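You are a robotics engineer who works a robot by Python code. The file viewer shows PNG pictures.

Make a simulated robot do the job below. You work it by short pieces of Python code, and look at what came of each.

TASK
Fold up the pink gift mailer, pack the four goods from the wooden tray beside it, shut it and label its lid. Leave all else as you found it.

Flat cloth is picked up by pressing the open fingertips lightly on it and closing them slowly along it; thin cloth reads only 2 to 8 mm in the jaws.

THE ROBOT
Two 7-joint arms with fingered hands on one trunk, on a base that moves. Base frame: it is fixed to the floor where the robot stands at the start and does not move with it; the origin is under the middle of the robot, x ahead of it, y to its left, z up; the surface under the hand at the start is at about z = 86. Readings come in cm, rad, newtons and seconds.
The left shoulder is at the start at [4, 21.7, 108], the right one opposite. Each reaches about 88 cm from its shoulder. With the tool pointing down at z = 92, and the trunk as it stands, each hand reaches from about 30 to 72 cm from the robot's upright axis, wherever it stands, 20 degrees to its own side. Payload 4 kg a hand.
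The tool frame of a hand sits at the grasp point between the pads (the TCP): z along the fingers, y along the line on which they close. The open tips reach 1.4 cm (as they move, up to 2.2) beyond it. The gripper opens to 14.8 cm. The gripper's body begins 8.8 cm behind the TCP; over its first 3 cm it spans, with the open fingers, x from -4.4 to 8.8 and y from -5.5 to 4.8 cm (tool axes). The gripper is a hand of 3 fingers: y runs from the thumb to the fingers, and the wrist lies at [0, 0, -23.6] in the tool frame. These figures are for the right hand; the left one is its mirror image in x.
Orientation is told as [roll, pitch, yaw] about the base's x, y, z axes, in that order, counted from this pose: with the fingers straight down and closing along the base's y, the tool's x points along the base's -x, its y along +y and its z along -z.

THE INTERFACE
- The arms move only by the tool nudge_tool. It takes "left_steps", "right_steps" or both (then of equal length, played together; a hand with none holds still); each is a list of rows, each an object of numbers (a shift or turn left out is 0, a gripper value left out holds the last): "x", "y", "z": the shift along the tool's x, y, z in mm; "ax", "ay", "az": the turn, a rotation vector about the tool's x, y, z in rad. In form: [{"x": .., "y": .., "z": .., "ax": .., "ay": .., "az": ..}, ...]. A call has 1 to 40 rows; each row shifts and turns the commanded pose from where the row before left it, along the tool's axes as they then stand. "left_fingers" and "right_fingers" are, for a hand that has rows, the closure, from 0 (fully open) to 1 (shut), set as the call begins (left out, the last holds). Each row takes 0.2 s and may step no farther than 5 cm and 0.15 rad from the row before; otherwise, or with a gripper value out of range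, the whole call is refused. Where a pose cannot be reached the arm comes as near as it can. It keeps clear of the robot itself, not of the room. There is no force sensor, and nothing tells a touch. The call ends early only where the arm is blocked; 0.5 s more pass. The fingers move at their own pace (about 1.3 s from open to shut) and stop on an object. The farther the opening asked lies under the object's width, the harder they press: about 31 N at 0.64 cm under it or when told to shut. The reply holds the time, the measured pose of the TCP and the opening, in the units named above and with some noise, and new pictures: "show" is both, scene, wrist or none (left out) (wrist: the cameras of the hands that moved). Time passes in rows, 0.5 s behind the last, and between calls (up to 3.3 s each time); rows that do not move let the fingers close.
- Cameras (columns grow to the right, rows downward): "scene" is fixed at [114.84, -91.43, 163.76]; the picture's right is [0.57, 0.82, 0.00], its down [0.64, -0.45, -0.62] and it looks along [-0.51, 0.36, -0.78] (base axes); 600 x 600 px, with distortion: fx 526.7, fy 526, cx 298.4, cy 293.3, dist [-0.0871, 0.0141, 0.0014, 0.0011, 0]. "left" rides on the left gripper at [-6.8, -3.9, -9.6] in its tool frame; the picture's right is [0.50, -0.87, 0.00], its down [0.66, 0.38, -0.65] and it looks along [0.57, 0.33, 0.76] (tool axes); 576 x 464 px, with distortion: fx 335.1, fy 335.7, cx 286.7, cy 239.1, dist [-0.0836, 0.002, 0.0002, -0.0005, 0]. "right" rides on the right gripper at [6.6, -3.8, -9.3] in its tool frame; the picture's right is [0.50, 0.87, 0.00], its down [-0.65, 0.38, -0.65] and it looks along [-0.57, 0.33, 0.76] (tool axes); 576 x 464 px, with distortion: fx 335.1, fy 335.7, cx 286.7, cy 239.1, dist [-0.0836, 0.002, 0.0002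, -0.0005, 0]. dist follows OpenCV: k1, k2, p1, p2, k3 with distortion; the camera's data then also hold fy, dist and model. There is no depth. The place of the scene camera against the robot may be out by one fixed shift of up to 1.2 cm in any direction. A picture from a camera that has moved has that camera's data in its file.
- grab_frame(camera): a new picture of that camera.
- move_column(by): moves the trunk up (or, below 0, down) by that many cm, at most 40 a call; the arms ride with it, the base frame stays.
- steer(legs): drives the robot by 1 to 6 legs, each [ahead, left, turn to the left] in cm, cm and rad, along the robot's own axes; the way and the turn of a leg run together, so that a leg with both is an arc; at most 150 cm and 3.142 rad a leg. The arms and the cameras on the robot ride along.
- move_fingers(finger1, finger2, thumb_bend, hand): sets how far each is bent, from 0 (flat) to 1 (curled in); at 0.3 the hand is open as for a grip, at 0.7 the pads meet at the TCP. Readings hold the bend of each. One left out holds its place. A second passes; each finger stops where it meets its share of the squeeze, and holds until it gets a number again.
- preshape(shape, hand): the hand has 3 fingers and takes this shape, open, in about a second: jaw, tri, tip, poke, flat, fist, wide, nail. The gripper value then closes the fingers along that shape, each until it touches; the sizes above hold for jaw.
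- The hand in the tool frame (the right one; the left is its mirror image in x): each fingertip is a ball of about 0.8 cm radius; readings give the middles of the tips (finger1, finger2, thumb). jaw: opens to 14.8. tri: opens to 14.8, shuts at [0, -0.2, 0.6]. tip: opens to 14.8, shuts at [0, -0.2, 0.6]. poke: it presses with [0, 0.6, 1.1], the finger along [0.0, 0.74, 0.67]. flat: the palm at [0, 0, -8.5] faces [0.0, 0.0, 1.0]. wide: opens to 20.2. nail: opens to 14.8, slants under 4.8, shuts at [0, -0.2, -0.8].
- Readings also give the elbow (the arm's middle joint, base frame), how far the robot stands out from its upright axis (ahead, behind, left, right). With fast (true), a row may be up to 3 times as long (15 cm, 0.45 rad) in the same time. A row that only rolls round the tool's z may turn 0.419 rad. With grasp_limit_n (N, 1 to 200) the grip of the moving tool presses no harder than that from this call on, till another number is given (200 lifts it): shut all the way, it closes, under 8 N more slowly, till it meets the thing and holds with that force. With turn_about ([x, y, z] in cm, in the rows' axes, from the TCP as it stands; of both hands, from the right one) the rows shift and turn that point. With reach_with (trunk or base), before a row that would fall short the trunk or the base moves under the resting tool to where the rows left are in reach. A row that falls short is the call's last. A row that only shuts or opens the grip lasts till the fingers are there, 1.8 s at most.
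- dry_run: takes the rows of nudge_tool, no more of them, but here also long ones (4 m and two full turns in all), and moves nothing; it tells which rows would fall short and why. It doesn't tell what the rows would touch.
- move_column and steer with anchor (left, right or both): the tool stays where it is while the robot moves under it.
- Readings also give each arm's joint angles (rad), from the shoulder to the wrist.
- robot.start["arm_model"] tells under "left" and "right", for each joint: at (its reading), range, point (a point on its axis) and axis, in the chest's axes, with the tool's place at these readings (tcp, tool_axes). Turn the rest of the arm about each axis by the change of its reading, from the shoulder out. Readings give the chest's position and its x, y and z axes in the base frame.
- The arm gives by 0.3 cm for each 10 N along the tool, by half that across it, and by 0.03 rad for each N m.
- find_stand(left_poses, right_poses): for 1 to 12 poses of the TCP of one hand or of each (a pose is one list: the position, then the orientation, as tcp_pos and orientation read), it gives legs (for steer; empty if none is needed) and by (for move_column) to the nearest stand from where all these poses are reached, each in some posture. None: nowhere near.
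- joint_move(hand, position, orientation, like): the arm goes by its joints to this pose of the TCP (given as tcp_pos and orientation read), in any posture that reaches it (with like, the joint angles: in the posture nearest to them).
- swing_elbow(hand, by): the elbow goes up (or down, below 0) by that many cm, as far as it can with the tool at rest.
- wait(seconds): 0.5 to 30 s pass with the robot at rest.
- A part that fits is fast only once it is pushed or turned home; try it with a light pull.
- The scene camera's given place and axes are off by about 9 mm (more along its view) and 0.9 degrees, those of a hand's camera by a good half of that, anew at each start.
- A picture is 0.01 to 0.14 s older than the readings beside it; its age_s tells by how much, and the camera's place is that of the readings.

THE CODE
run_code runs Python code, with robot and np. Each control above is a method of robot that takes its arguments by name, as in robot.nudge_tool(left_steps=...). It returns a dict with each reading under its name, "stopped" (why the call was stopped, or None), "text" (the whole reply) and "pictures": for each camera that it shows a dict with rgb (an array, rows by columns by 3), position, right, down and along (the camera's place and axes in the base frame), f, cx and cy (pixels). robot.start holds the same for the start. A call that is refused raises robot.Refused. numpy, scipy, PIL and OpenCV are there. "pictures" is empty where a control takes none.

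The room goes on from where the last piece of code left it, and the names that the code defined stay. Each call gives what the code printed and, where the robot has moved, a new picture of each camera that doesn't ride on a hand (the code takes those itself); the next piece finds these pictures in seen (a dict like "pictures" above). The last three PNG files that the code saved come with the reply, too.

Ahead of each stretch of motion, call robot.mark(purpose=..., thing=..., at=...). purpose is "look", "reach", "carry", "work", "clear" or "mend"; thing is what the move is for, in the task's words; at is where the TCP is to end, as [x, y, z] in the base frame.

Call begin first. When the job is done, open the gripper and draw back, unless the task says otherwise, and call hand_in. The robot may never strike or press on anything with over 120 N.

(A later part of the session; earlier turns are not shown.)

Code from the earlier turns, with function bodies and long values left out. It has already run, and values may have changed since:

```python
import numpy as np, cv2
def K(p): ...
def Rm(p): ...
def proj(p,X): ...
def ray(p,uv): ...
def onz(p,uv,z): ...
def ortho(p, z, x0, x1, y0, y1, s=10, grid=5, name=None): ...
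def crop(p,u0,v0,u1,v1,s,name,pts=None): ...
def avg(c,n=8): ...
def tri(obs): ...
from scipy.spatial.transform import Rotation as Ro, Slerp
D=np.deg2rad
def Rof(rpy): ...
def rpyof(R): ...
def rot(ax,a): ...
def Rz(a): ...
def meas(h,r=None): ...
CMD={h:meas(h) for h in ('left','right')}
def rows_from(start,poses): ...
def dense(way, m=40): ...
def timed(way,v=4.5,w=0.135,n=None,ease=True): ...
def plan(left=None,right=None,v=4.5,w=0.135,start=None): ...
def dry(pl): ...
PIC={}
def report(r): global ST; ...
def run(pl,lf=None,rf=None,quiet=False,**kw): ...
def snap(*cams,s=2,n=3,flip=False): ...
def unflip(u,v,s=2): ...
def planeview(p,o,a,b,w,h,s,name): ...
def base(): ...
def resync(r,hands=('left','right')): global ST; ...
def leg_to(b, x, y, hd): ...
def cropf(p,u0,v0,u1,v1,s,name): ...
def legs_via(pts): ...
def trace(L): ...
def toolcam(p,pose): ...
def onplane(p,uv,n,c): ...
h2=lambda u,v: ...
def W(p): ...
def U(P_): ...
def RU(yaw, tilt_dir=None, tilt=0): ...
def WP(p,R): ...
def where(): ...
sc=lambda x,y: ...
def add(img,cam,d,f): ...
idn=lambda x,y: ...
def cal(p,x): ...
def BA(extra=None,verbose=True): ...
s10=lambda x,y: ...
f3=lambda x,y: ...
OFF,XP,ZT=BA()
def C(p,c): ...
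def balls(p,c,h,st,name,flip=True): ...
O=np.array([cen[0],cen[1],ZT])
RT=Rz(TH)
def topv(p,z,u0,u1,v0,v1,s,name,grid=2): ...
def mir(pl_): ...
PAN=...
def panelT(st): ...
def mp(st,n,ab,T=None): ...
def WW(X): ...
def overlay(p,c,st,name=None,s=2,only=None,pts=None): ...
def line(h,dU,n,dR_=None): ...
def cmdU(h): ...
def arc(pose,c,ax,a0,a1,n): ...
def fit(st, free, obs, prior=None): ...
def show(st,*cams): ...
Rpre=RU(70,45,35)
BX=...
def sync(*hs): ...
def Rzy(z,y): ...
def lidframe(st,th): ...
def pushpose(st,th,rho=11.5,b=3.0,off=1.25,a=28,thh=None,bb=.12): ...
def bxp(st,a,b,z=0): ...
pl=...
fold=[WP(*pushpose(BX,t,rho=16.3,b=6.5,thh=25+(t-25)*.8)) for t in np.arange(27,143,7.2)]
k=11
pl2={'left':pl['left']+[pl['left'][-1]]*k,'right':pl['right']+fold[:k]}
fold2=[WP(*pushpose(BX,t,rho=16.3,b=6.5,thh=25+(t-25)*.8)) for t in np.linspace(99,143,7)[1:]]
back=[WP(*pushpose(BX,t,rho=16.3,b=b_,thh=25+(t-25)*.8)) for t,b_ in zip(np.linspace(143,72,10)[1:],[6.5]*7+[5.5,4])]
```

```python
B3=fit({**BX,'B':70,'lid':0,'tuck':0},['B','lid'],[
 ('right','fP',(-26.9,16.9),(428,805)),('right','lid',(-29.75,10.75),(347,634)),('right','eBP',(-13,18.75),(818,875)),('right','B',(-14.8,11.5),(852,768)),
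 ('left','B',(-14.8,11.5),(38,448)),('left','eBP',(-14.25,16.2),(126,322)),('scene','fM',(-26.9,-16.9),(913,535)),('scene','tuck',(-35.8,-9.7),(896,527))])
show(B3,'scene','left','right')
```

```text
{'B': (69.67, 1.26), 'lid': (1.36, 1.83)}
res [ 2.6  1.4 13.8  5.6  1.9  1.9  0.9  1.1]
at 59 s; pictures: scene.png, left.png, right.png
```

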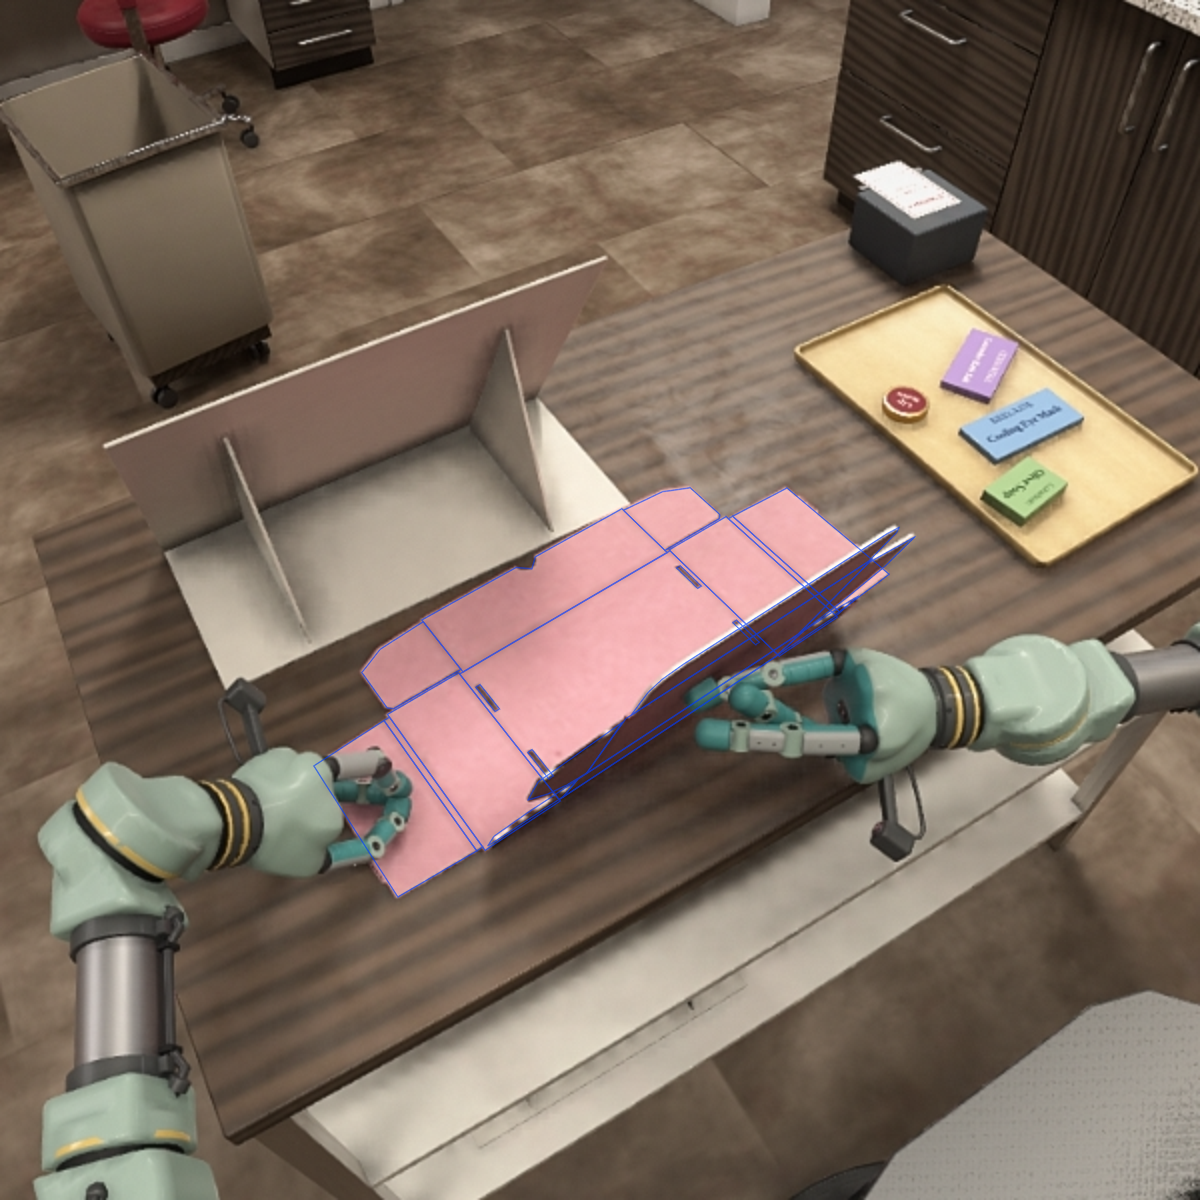

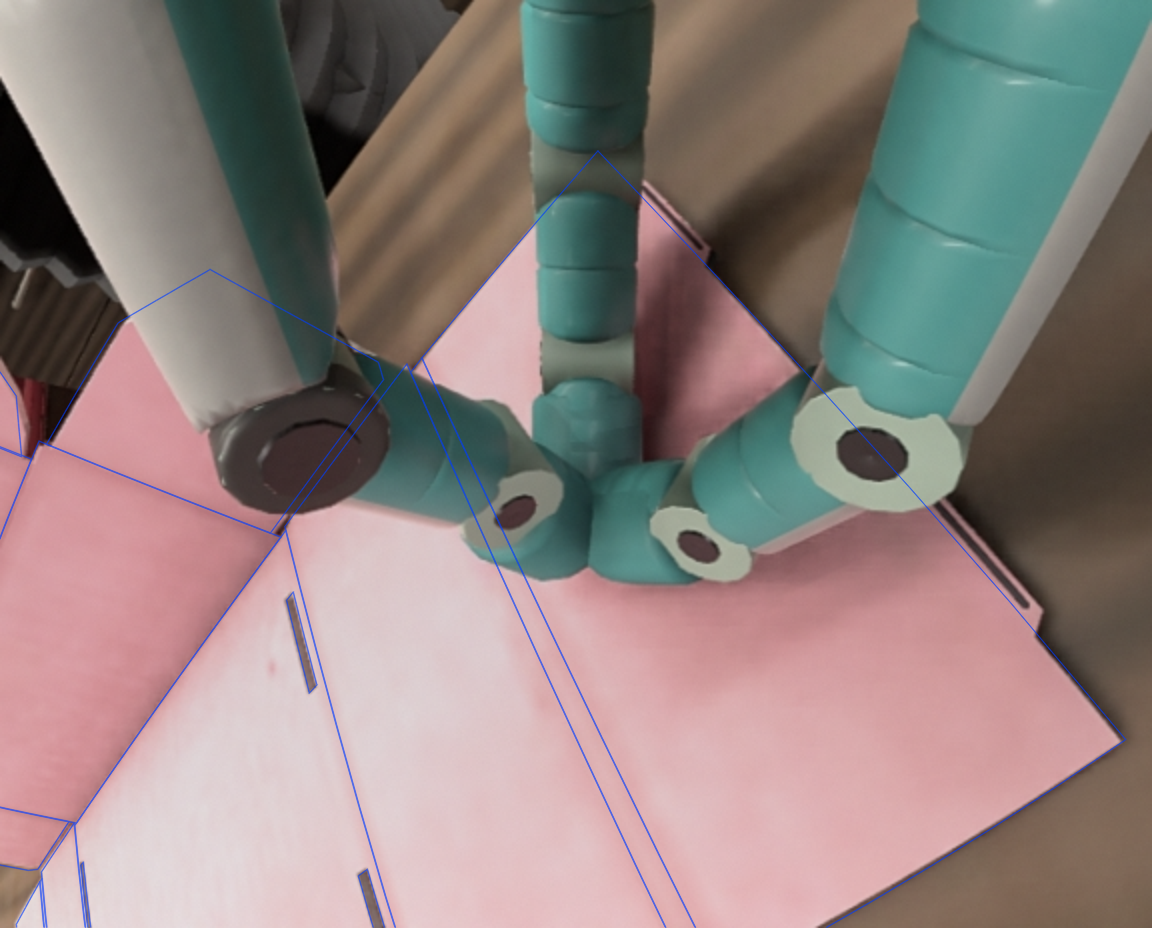

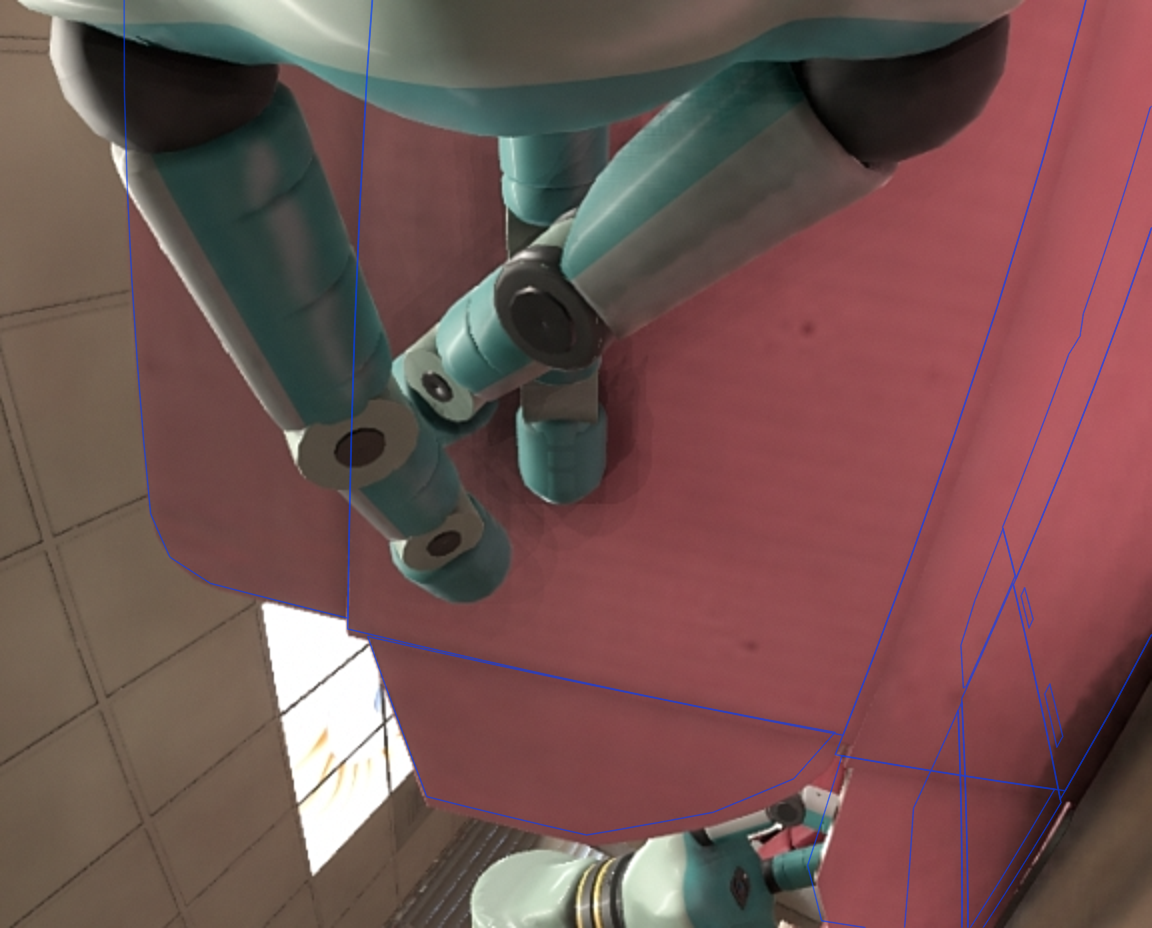

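```python
Sc=C(PIC['scene'],'scene')
def onv(p,uv,v):
    n=RT[:,1]; return U(onplane(p,uv,n,n@O+v))[0]
for lo,hi in (((550,528),(507,328)),((306,640),(225,437))):
    b0=U(onz(Sc,h2(*lo),ZT+.3))[0]; print(b0,onv(Sc,h2(*hi),b0[1]))
for B_,l_ in ((150,7),(155,3),(158,2),(162,0),(165,0)):
    s={**BX,'B':B_,'lid':l_,'tuck':0}; print(B_,l_,mp(s,'tuck',(-36.35,-4.5)))
```

```text
[18.42 -3.05  0.3 ] [23.96 -3.05 20.78]
[17.9  22.48  0.3 ] [19.76 22.48 23.9 ]
150 7 [19.99 -3.13 12.1 ]
155 3 [20.41 -3.09 11.19]
158 2 [20.83 -3.04 10.15]
162 0 [21.24 -3.    8.97]
165 0 [21.67 -2.95  7.53]
at 59 s; pictures: none, as the robot has not moved
```

```python
sync('right')
ts=np.linspace(72,156.5,13)[1:]
fold3=[WP(*pushpose(BX,t,rho=np.interp(t,[72,135],[16.3,9.8]),b=np.interp(t,[72,95],[4,6.5]),thh=25+(t-25)*.8)) for t in ts]
robot.mark(purpose='work',thing='pink gift mailer: set the back crease',at=fold3[-1][0].round(1).tolist())
d=dry({'right':fold3})
if 'every row is in reach' in d['text']:
    r=run({'right':fold3}); r=robot.wait(seconds=15); report(r); snap('left','right','scene',flip=True,n=1); show({**BX,'B':155,'lid':3,'tuck':0},'scene','left','right')
```

```text
every row is in reach
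right fingertips at the last pose, as now bent (base frame): [[70.8, -67.7, 93.8], [70.4, -66.4, 91.3], [69.1, -64.6, 94.6]]
left pos [ 71.25 -82.54  87.79] err [ 0.17 -0.36  0.55] rot err [0.007, 0.006, 0.006] gap 0.01 bend [0.71, 0.71, 0.7] q [1.405, 0.757, -1.358, 1.058, -1.407, 1.463, -1.621]
right pos [ 72.05 -65.7   93.29] err [ 0.22 -0.04  0.39] rot err [-0.003, -0.007, 0.004] gap 14.22 bend [0.6, 0.69, 0.77] q [1.77, 0.316, -2.192, 1.225, 0.176, 0.646, 2.342]
t 62.4 stopped: None ["right joints allow a turn about the tool's z of: [1.047, -6.109]"]
left pos [ 71.26 -82.54  87.78] err [ 0.18 -0.36  0.54] rot err [0.009, 0.004, 0.007] gap 0.01 bend [0.71, 0.71, 0.7] q [1.405, 0.757, -1.358, 1.059, -1.407, 1.463, -1.621]
right pos [ 72.04 -65.81  93.21] err [ 0.21 -0.15  0.31] rot err [-0.007, -0.006, 0.004] gap 14.22 bend [0.6, 0.61, 0.77] q [1.765, 0.314, -2.187, 1.222, 0.176, 0.649, 2.339]
t 77.4 stopped: None []
at 77 s; pictures: scene, scene.png, left.png, right.png
```

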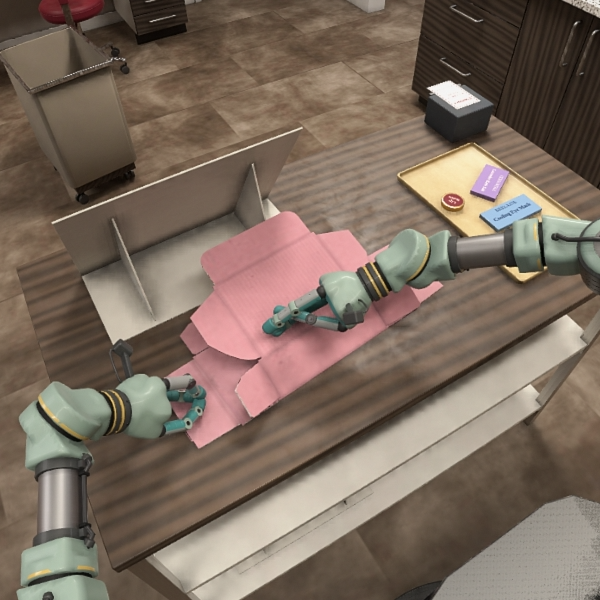

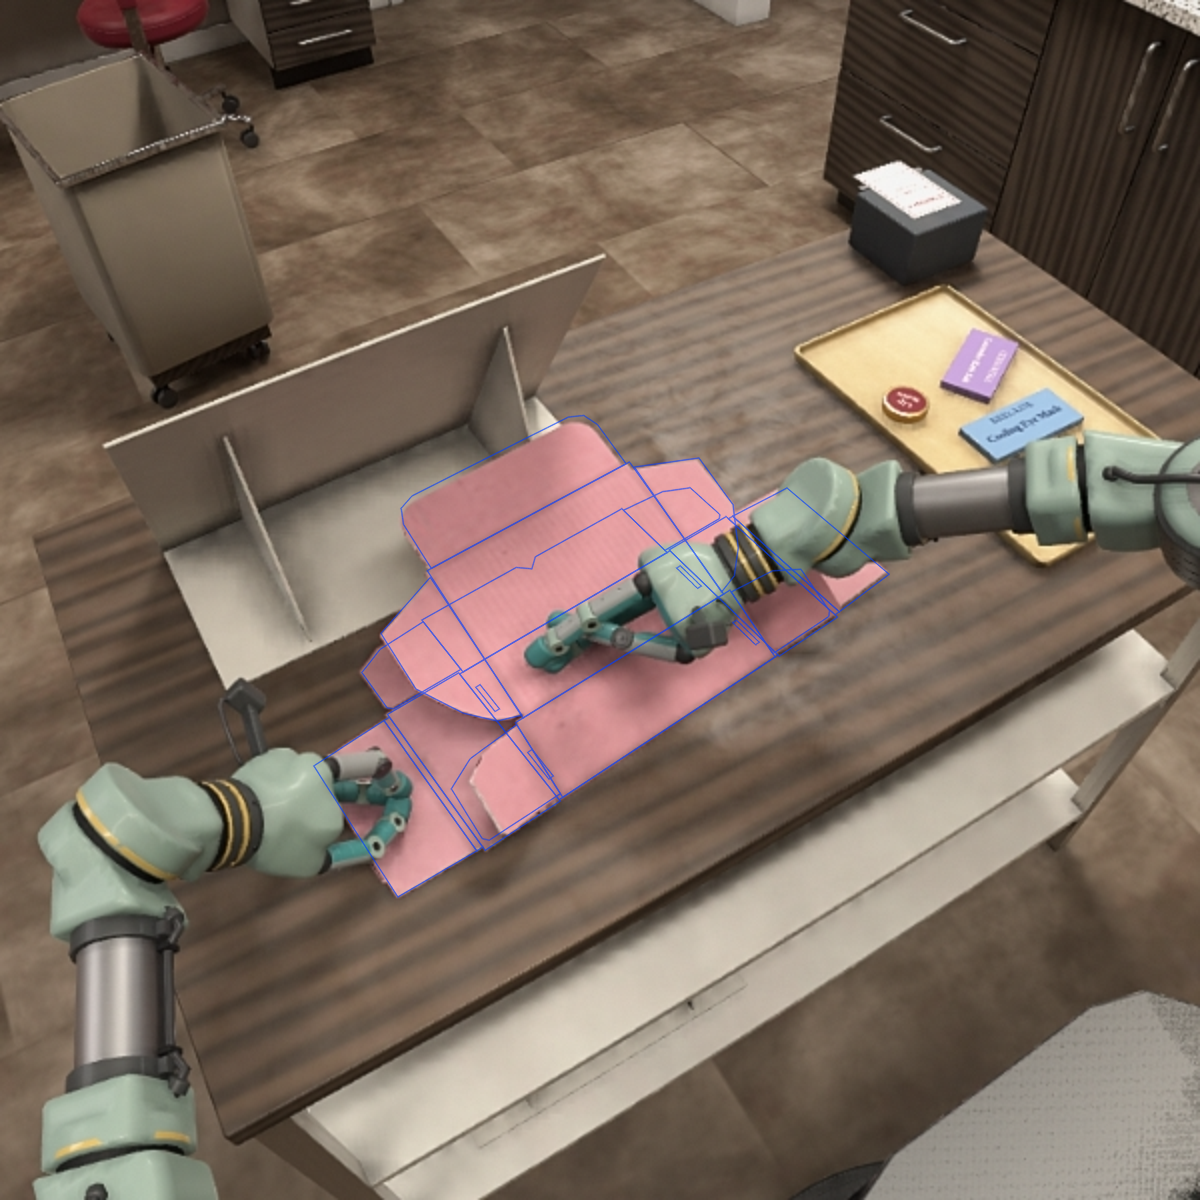

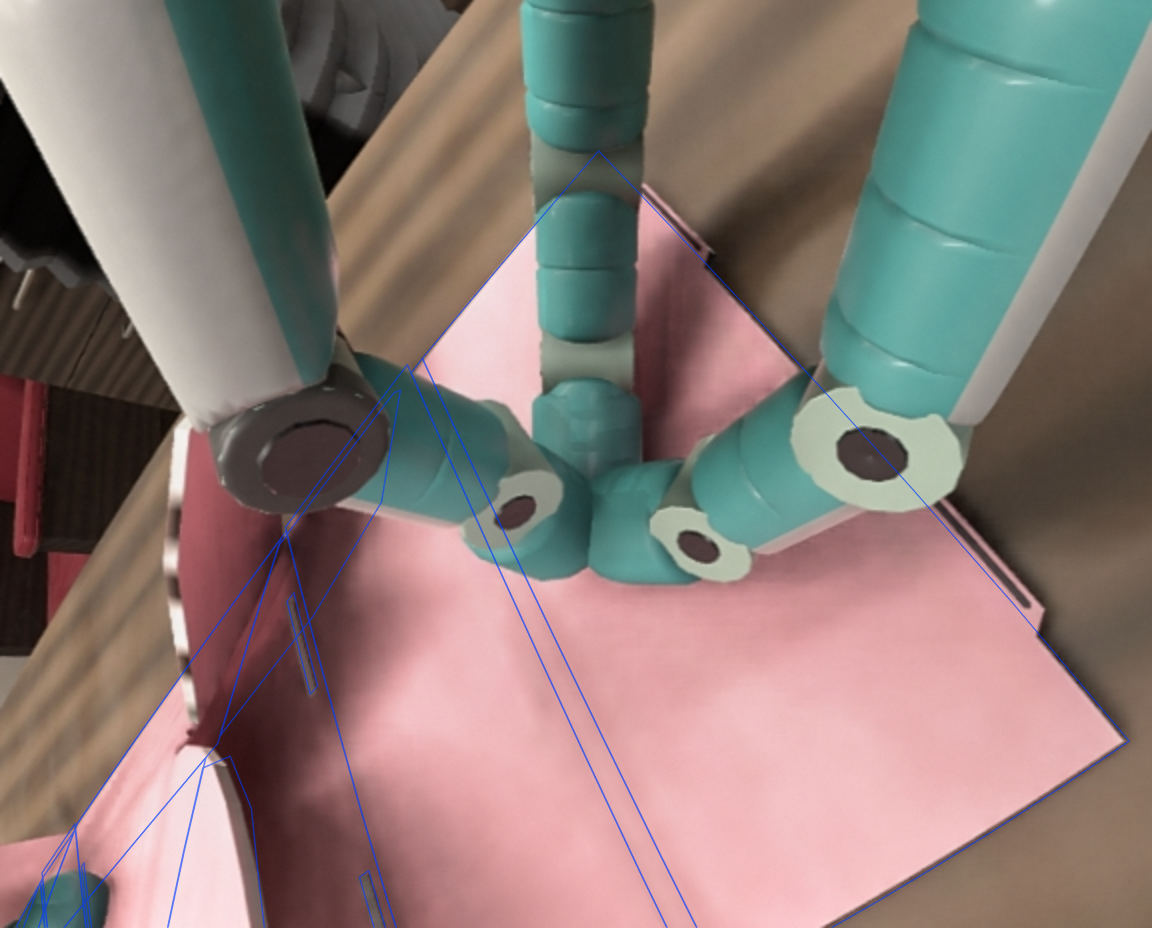

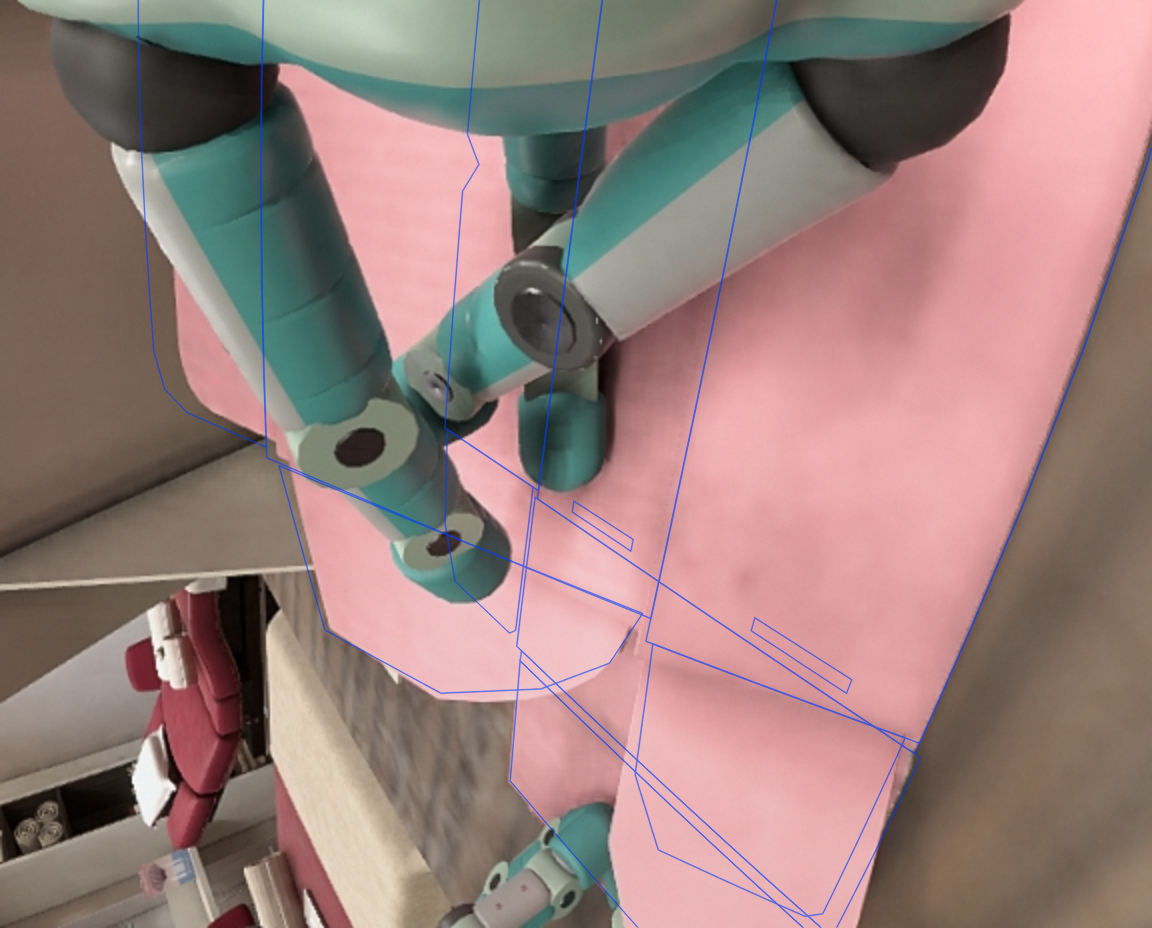

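```python
PIC_max=dict(PIC)
back=[WP(*pushpose(BX,t,rho=np.interp(t,[72,135],[15,9.8]),b=np.interp(t,[60,110],[-4,6.5]),thh=25+(t-25)*.8)) for t in np.linspace(156.5,62,13)[1:]]
Rb=RT.T@back[-1][1]; Rm_=Slerp([0,1],Ro.from_matrix([Rb,Rpre]))([.25,.6]).as_matrix()
pl=plan(right=back+[WP([-23,-18,14],Rm_[0]),WP([-25,-24,23],Rm_[1]),WP([-23,-21,32],Rpre)])
print(len(pl['right'])); d=dry(pl)
robot.mark(purpose='reach',thing='top of the mailer lid',at=W([-23,-21,32]).round(1).tolist())
if 'every row is in reach' in d['text']:
    r=run(pl); r=robot.preshape(shape='jaw',hand='right'); report(r); snap('left','right','scene',flip=True,n=1); show({**BX,'B':70,'lid':0,'tuck':0},'scene','left','right')
```

```text
26
every row is in reach
right fingertips at the last pose, as now bent (base frame): [[97.5, -41.7, 115.8], [96.4, -43.8, 117.7], [100.0, -42.7, 118.2]]
left pos [ 71.25 -82.52  87.78] err [ 0.17 -0.34  0.54] rot err [0.007, 0.004, 0.007] gap 0.01 bend [0.71, 0.71, 0.7] q [1.41, 0.757, -1.36, 1.058, -1.408, 1.468, -1.62]
right pos [ 96.7  -41.4  118.06] err [-0.04  0.12 -0.08] rot err [-0.007, -0.007, 0.006] gap 14.22 bend [0.6, 0.63, 0.77] q [2.044, 0.951, -1.094, 1.955, -1.831, 2.014, 0.888]
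t 83.1 stopped: None ["right joints allow a turn about the tool's z of: [2.618, -3.84]"]
left pos [ 71.25 -82.52  87.78] err [ 0.17 -0.34  0.54] rot err [0.007, 0.004, 0.007] gap 0.01 bend [0.71, 0.71, 0.7] q [1.41, 0.757, -1.36, 1.058, -1.408, 1.468, -1.62]
right pos [ 96.69 -41.39 118.04] err [-0.05  0.13 -0.1 ] rot err [-0.006, -0.004, 0.003] gap 14.79 bend [0.31, 0.32, 0.31] q [2.042, 0.951, -1.093, 1.957, -1.831, 2.012, 0.888]
t 84.0 stopped: None []
at 84 s; pictures: scene, scene.png, left.png, right.png
```

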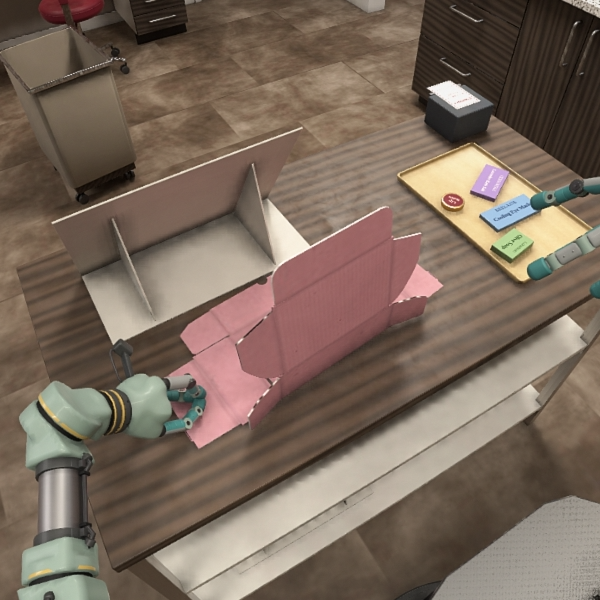

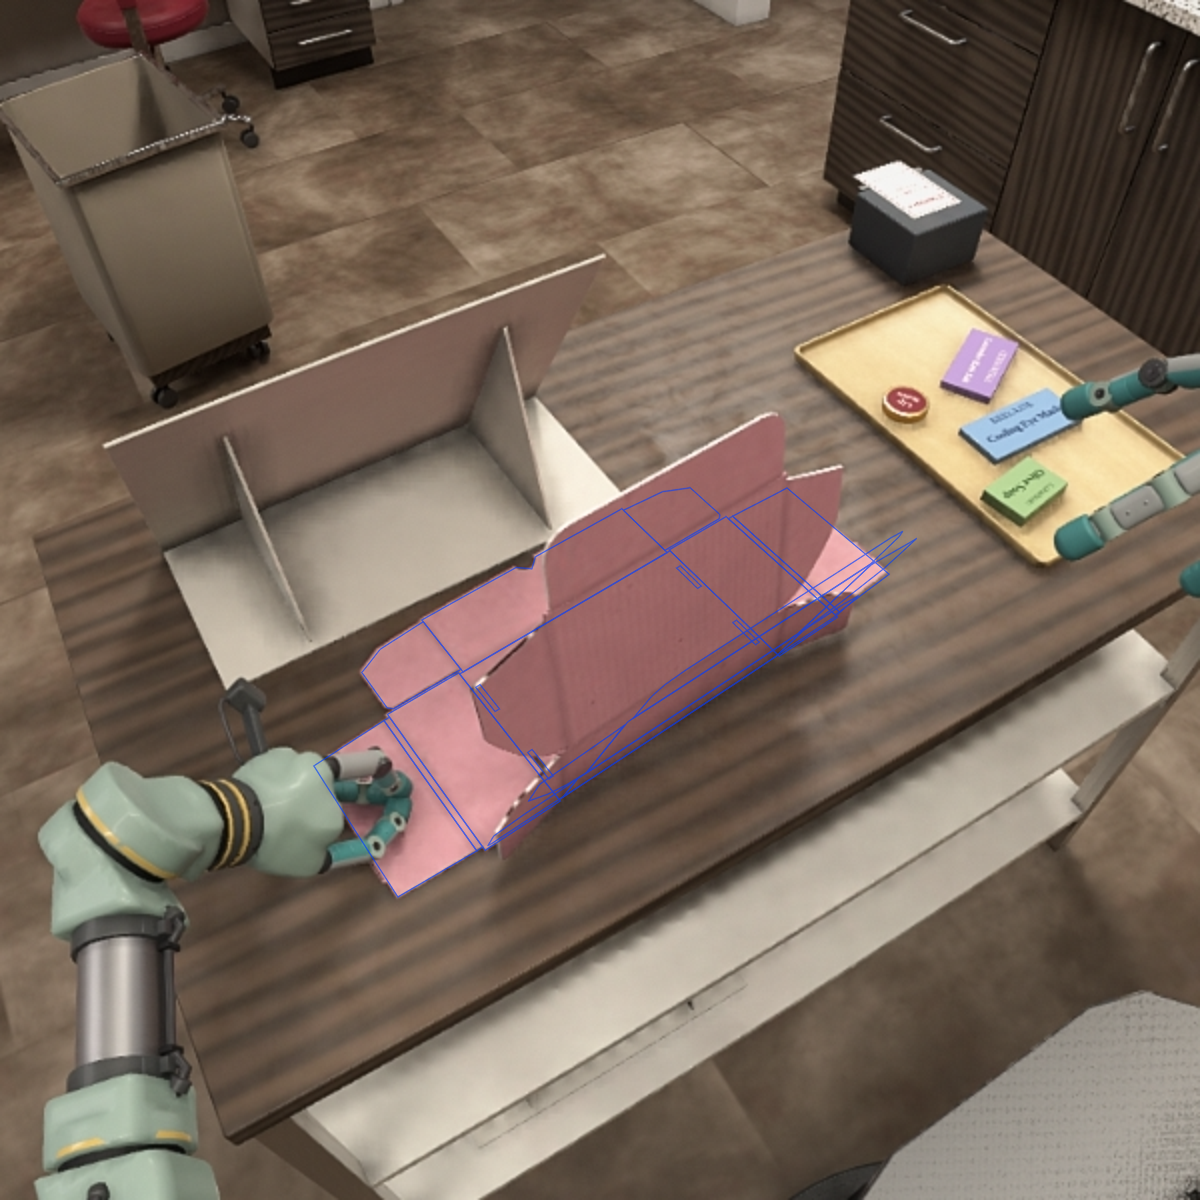

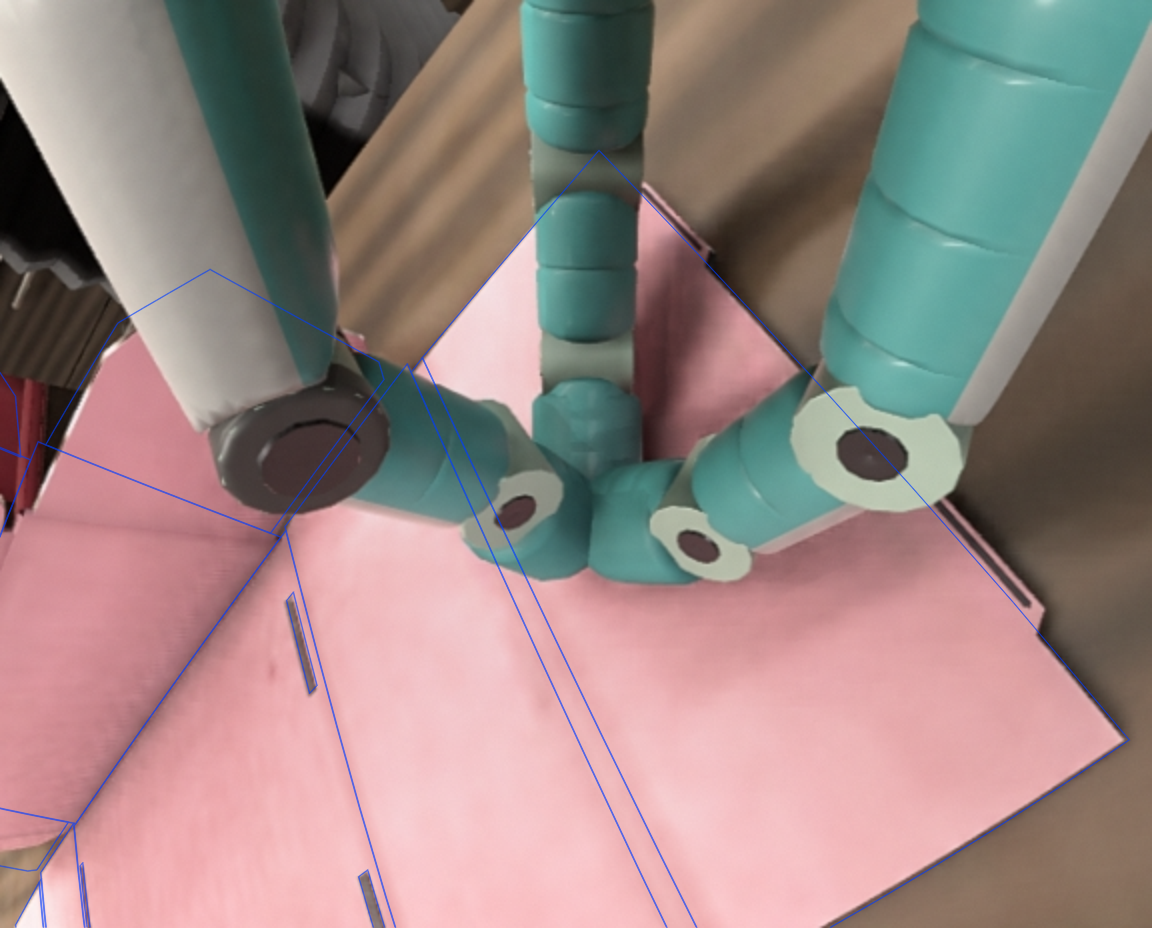

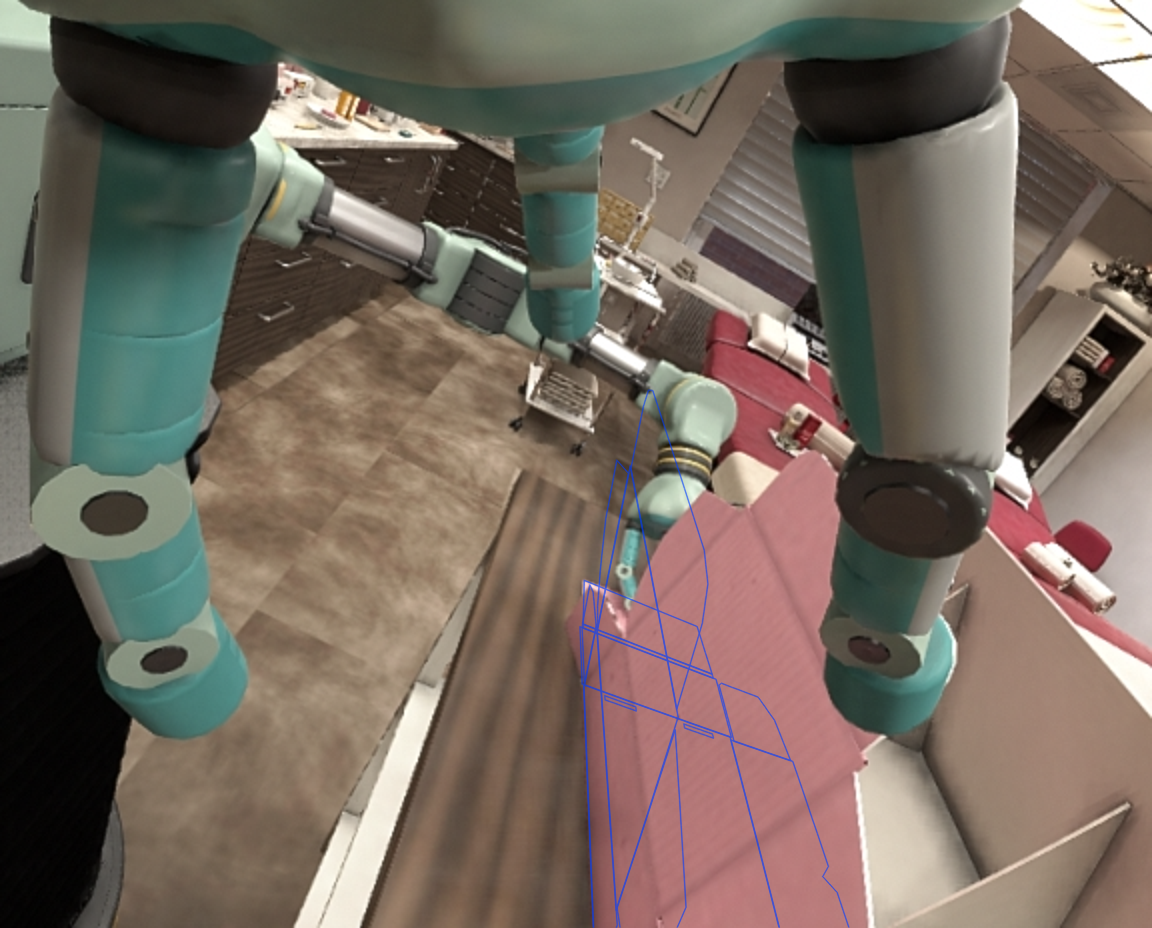

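```python
BX=fit({**BX,'B':92,'lid':2,'tuck':2,'eBP':-15,'eBM':-15},['u','v','yaw','B','lid','tuck','eBP','eBM'],[
 ('scene','iP',(-7.08,26.53),(397,895)),('scene','iM',(-7.08,-26.53),(887,572)),('scene','eFP',(13,18.75),(361,670)),
 ('scene','fP',(-26.9,16.9),(472,689)),('scene','fM',(-26.9,-16.9),(842,466)),('scene','tuck',(-35.8,-9.7),(777,414)),('scene','lid',(-29.75,10.75),(544,615)),
 ('scene','eBM',(-13,-18.75),(856,593)),('scene','eBP',(-8.2,18.6),(504,858)),
 ('right','fP',(-26.9,16.9),(706,492)),('right','lid',(-29.75,-10.75),(866,763)),('right','tuck',(-35.8,9.7),(812,451)),
 ('left','B',(-14.8,11.5),(18,515)),('left','eBP',(-14.25,16.2),(103,356))])
show(BX,'scene','right')
_P=PIC; PIC=PIC_max
Bm=fit({**BX,'B':155,'lid':3,'tuck':15,'eBP':-25,'eBM':-25},['B','lid','tuck','eBP'],[
 ('scene','fP',(-26.9,16.9),(382,637)),('scene','fM',(-26.9,-16.9),(699,459)),('scene','tuck',(-35.8,-9.7),(583,420)),('scene','tuck',(-35.8,9.7),(404,515)),('scene','eBP',(-13,18.75),(471,781)),('left','B',(-14.8,11.5),(195,738)),('left','eBP',(-14.25,16.2),(171,560))])
PIC=_P
```

```text
{'u': (1.46, 0.12), 'v': (-0.66, 0.06), 'yaw': (6.28, 0.21), 'B': (89.26, 1.46), 'lid': (6.34, 2.0), 'tuck': (2.17, 2.31), 'eBP': (-15.89, 1.66), 'eBM': (-15.03, 2.05)}
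res [0.3 0.3 0.3 0.2 0.8 1.4 0.2 0.2 0.5 1.6 1.1 1.2 0.7 1.3]
{'B': (147.48, 1.49), 'lid': (17.39, 2.5), 'tuck': (-5.46, 6.81), 'eBP': (-26.94, 2.05)}
res [0.9 1.3 0.9 1.8 1.5 3.4 2.2]
at 84 s; pictures: scene.png, right.png
```

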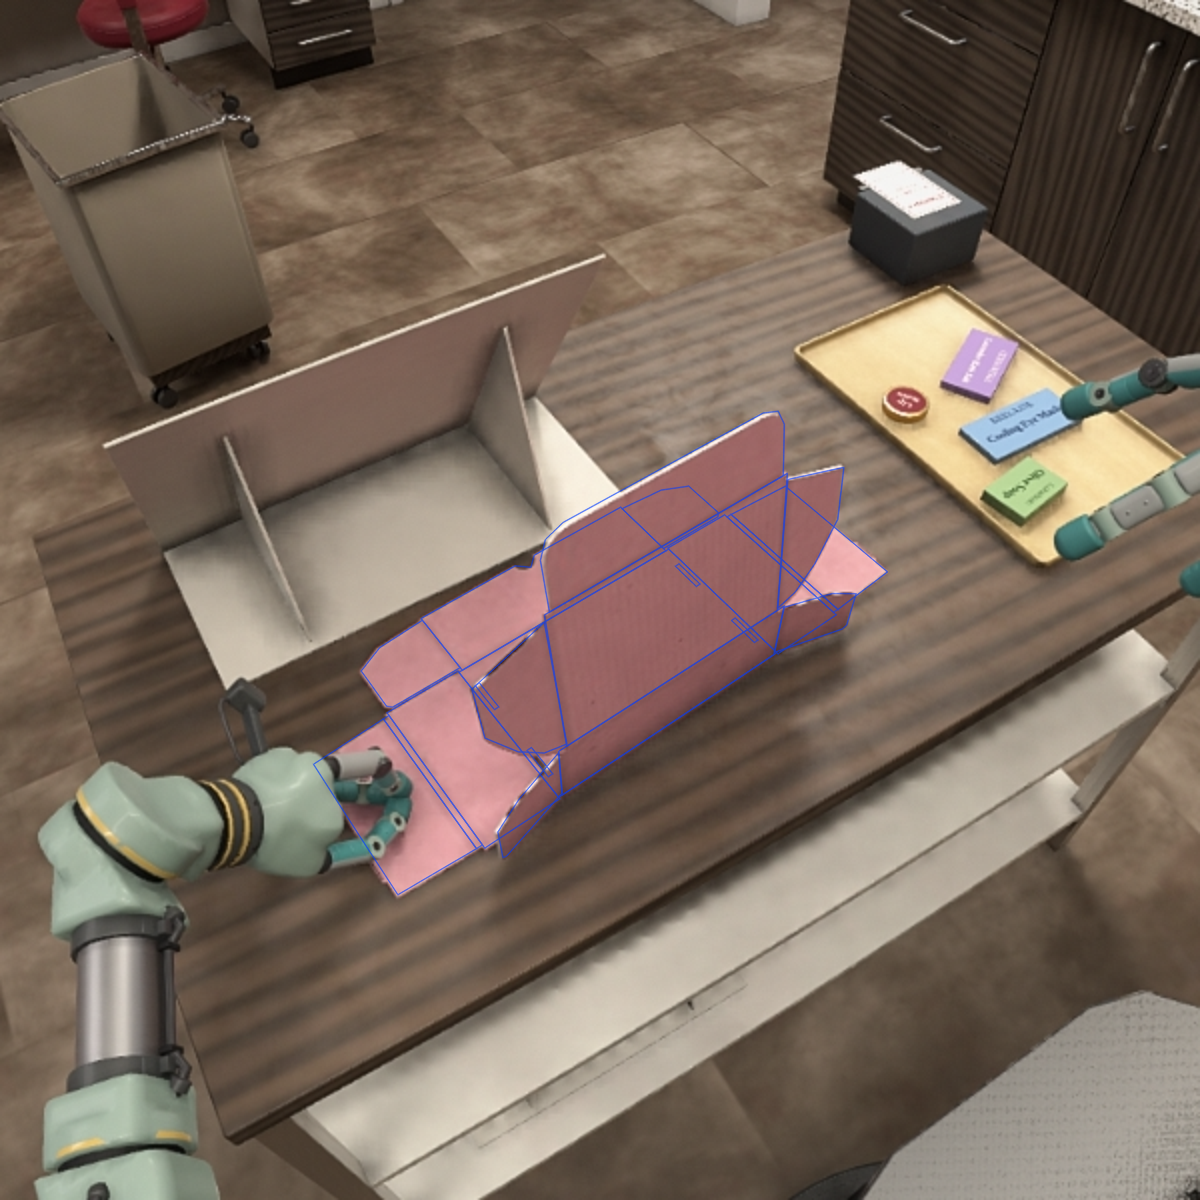

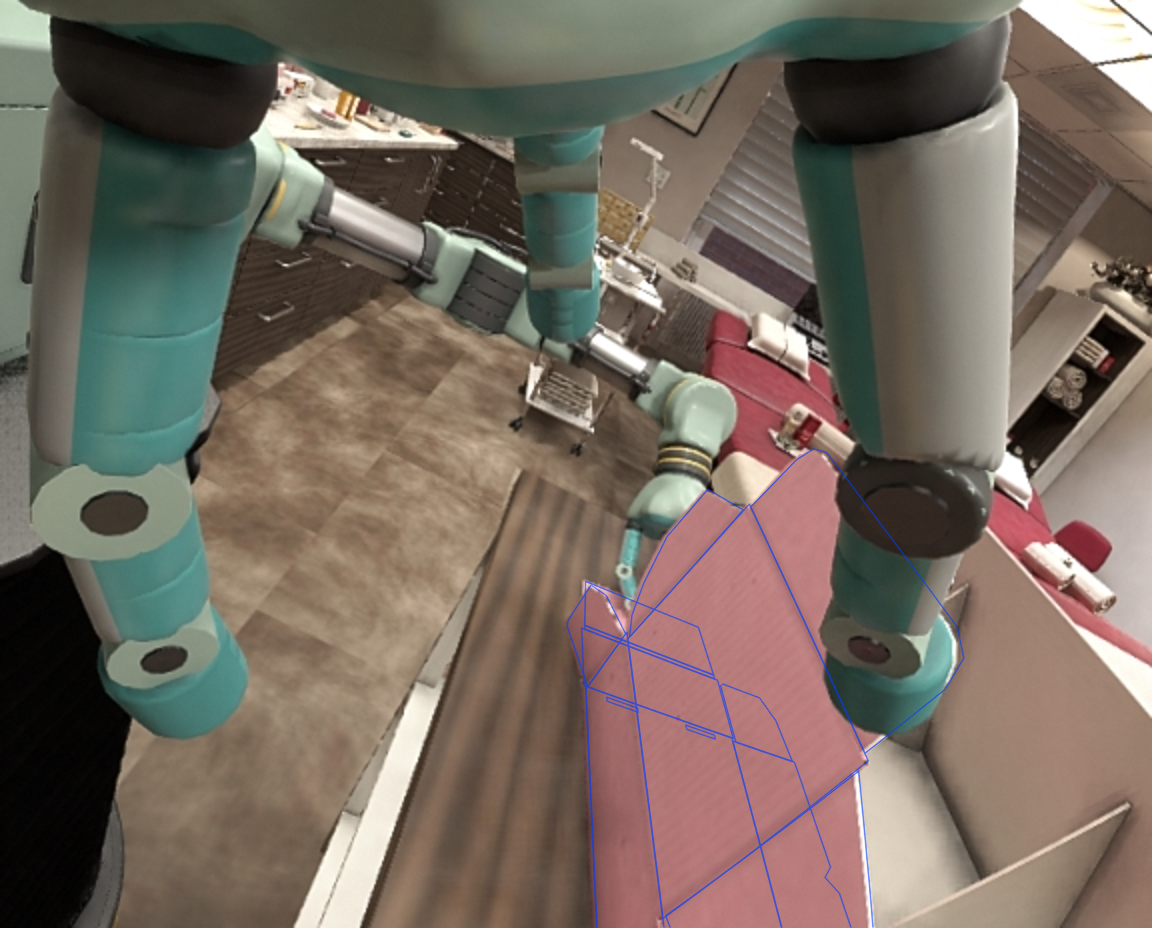

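```python
sync('right')
yw=BX['yaw']; Rg=RU(90+yw)
g=bxp(BX,-8.4,0,21.4)
pl=plan(right=[WP(bxp(BX,-9.5,-19,26),RU(85+yw,20,6)),WP(bxp(BX,-7.6,-8,23),Rg),WP(g,Rg)])
def rotpath(g,Rg,st0,keys,step=7.5):
    # keys: (yaw,u,v) of the box floor's centre; hand keeps its place in the box frame
    k=np.array(keys,float); Q0=Rz(D(st0['yaw'])); c0=np.array([st0['u'],st0['v'],0]); pl_=Q0.T@(g-c0); Rl_=Q0.T@Rg
    return [WP(np.array([u,v,0])+Rz(D(y))@pl_,Rz(D(y))@Rl_) for y,u,v in k]
keys=[(yw,-1,-.8),(yw+5,-4.5,-1),(yw+15,-8,-1.3),(45,-11.5,-2),(70,-12.8,-2.3),(100,-12.8,-2.5),(125,-13,-2.7),(150,-13.6,-3),(180,-14.3,-3)]
rp=rotpath(g,Rg,BX,keys)
for y,u,v in keys:
    s={**BX,'yaw':y,'u':u,'v':v}; T=panelT(s); V=np.array([mp(s,n,x,T) for n in PAN for x in PAN[n][3]]); print(y,V[:,0].max().round(1),V[:,0].min().round(1))
pr_=plan(right=rp,start={'right':WP(g,Rg)},v=3)
print(len(pl['right']),len(pr_['right'])); d=dry({'right':pl['right']+pr_['right']})
```

```text
6.280783098960911 15.0 -12.7
11.28078309896091 12.6 -17.6
21.28078309896091 11.2 -24.2
45 12.3 -35.3
70 14.6 -40.2
100 14.6 -40.2
125 12.8 -38.8
150 5.8 -34.2
180 -4.6 -29.2
11 25
right hand would fall short: row 35, 36 (row 35: joint 7 at its end (1 is at the shoulder); short by 0.9 cm and 0.105 rad; another posture of the arm reaches the last pose; with reach_with the robot looks for a place from which the rows are in reach)
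right fingertips at the last pose, as now bent (base frame): [[73.5, -64.6, 106.8], [74.8, -50.9, 106.8], [85.8, -58.7, 106.6]]
at 84 s; pictures: scene
```

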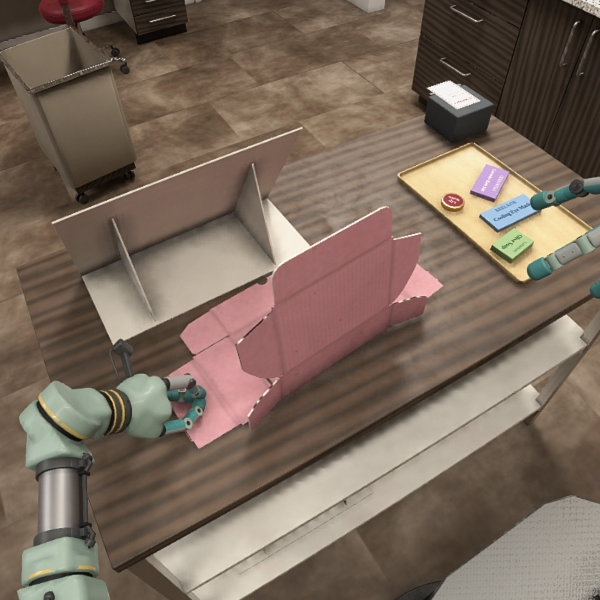

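```python
for ve,ue,gb in ((-3,-14.3,0),(0,-14.3,0),(-7,-14.3,0),(0,-15.3,0),(-3,-15.3,0),(2,-15.3,0)):
    keys=[(yw,-1,-.8),(yw+5,-4.5,-1),(yw+15,-8,-1.3),(45,-11.5,-2),(70,-12.8,-2.3),(100,-12.8,-2.5),(125,-13.2,(-2.5*2+ve)/3),(150,(ue-13.2)/2,(-2.5+2*ve)/3),(180,ue,ve)]
    pr_=plan(right=rotpath(g,Rg,BX,keys),start={'right':WP(g,Rg)},v=3)
    r_=robot.dry_run(right_steps=rows_from(CMD['right'],pl['right']+pr_['right'])); print(ve,ue,len(pr_['right'])+11,r_['text'].split('\n')[0][:230])
print(r_.keys())
```

```text
-3 -14.3 36 right hand would fall short: row 35, 36 (row 35: joint 7 at its end (1 is at the shoulder); short by 0.9 cm and 0.105 rad; another posture of the arm reaches the last pose; with reach_with the robot looks for a place from which th
0 -14.3 36 right hand would fall short: row 35, 36 (row 35: joint 7 at its end (1 is at the shoulder); short by 1.3 cm and 0.14 rad; another posture of the arm reaches the last pose; with reach_with the robot looks for a place from which the
-7 -14.3 36 right hand would fall short: row 35, 36 (row 35: joint 7 at its end (1 is at the shoulder); short by 0.6 cm and 0.105 rad; another posture of the arm reaches the last pose; with reach_with the robot looks for a place from which th
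0 -15.3 36 right hand would fall short: row 35, 36 (row 35: joint 7 at its end (1 is at the shoulder); short by 0.7 cm and 0.07 rad; another posture of the arm reaches the last pose; with reach_with the robot looks for a place from which the
-3 -15.3 36 right hand would fall short: row 35, 36 (row 35: joint 7 at its end (1 is at the shoulder); short by 0.4 cm and 0.035 rad; another posture of the arm reaches the last pose; with reach_with the robot looks for a place from which th
2 -15.3 36 right hand would fall short: row 35 (row 35: joint 7 at its end (1 is at the shoulder); short by 1.0 cm and 0.087 rad; another posture of the arm reaches the last pose; with reach_with the robot looks for a place from which the ro
dict_keys(['stopped', 'text', 'right hand would fall short', 'right fingertips at the last pose, as now bent (base frame)', 'pictures'])
at 84 s; pictures: scene
```

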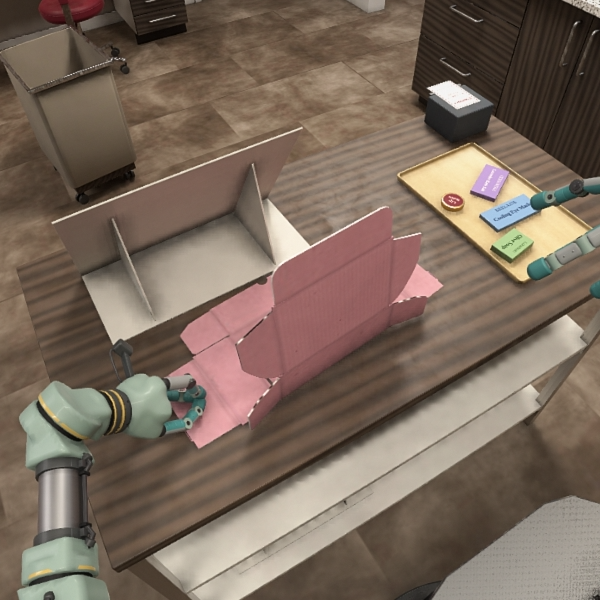

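```python
robot.mark(purpose='reach',thing='top of the mailer lid',at=W(g).round(1).tolist())
r=run(pl); where(); snap('right',flip=True,n=1); show(BX,'right')
```

```text
left pos [ 71.25 -82.54  87.77] err [ 0.17 -0.36  0.53] rot err [0.009, 0.002, 0.007] gap 0.01 bend [0.71, 0.71, 0.7] q [1.41, 0.759, -1.358, 1.065, -1.408, 1.466, -1.614]
right pos [ 78.75 -59.49 107.54] err [-0.16 -0.12  0.  ] rot err [0.004, 0.001, -0.004] gap 14.72 bend [0.3, 0.3, 0.3] q [2.039, -0.035, -1.733, 0.731, -1.944, 2.262, -0.138]
t 87.0 stopped: None ["right joints allow a turn about the tool's z of: [3.491, -2.793]"]
left tcp [-1.39 22.19  1.63] z [ 0.16 -0.71 -0.69] y [-0.15  0.67 -0.73] elbow [-32.76  43.48  17.81] tips [[-0.91, 22.14, 1.08], [-1.86, 21.83, 1.01], [-1.3, 21.45, 1.66]]
right tcp [-6.74 -1.45 21.4 ] z [ 0. -0. -1.] y [-0.99 -0.11 -0.  ] elbow [-28.18 -18.34  37.73] tips [[-10.05, -8.88, 20.87], [-11.56, 5.15, 20.77], [1.46, -0.61, 20.76]]
base [-65.26  -1.08 -86.14] 174.86671907392724 chest z 107.72
at 87 s; pictures: scene, right.png
```

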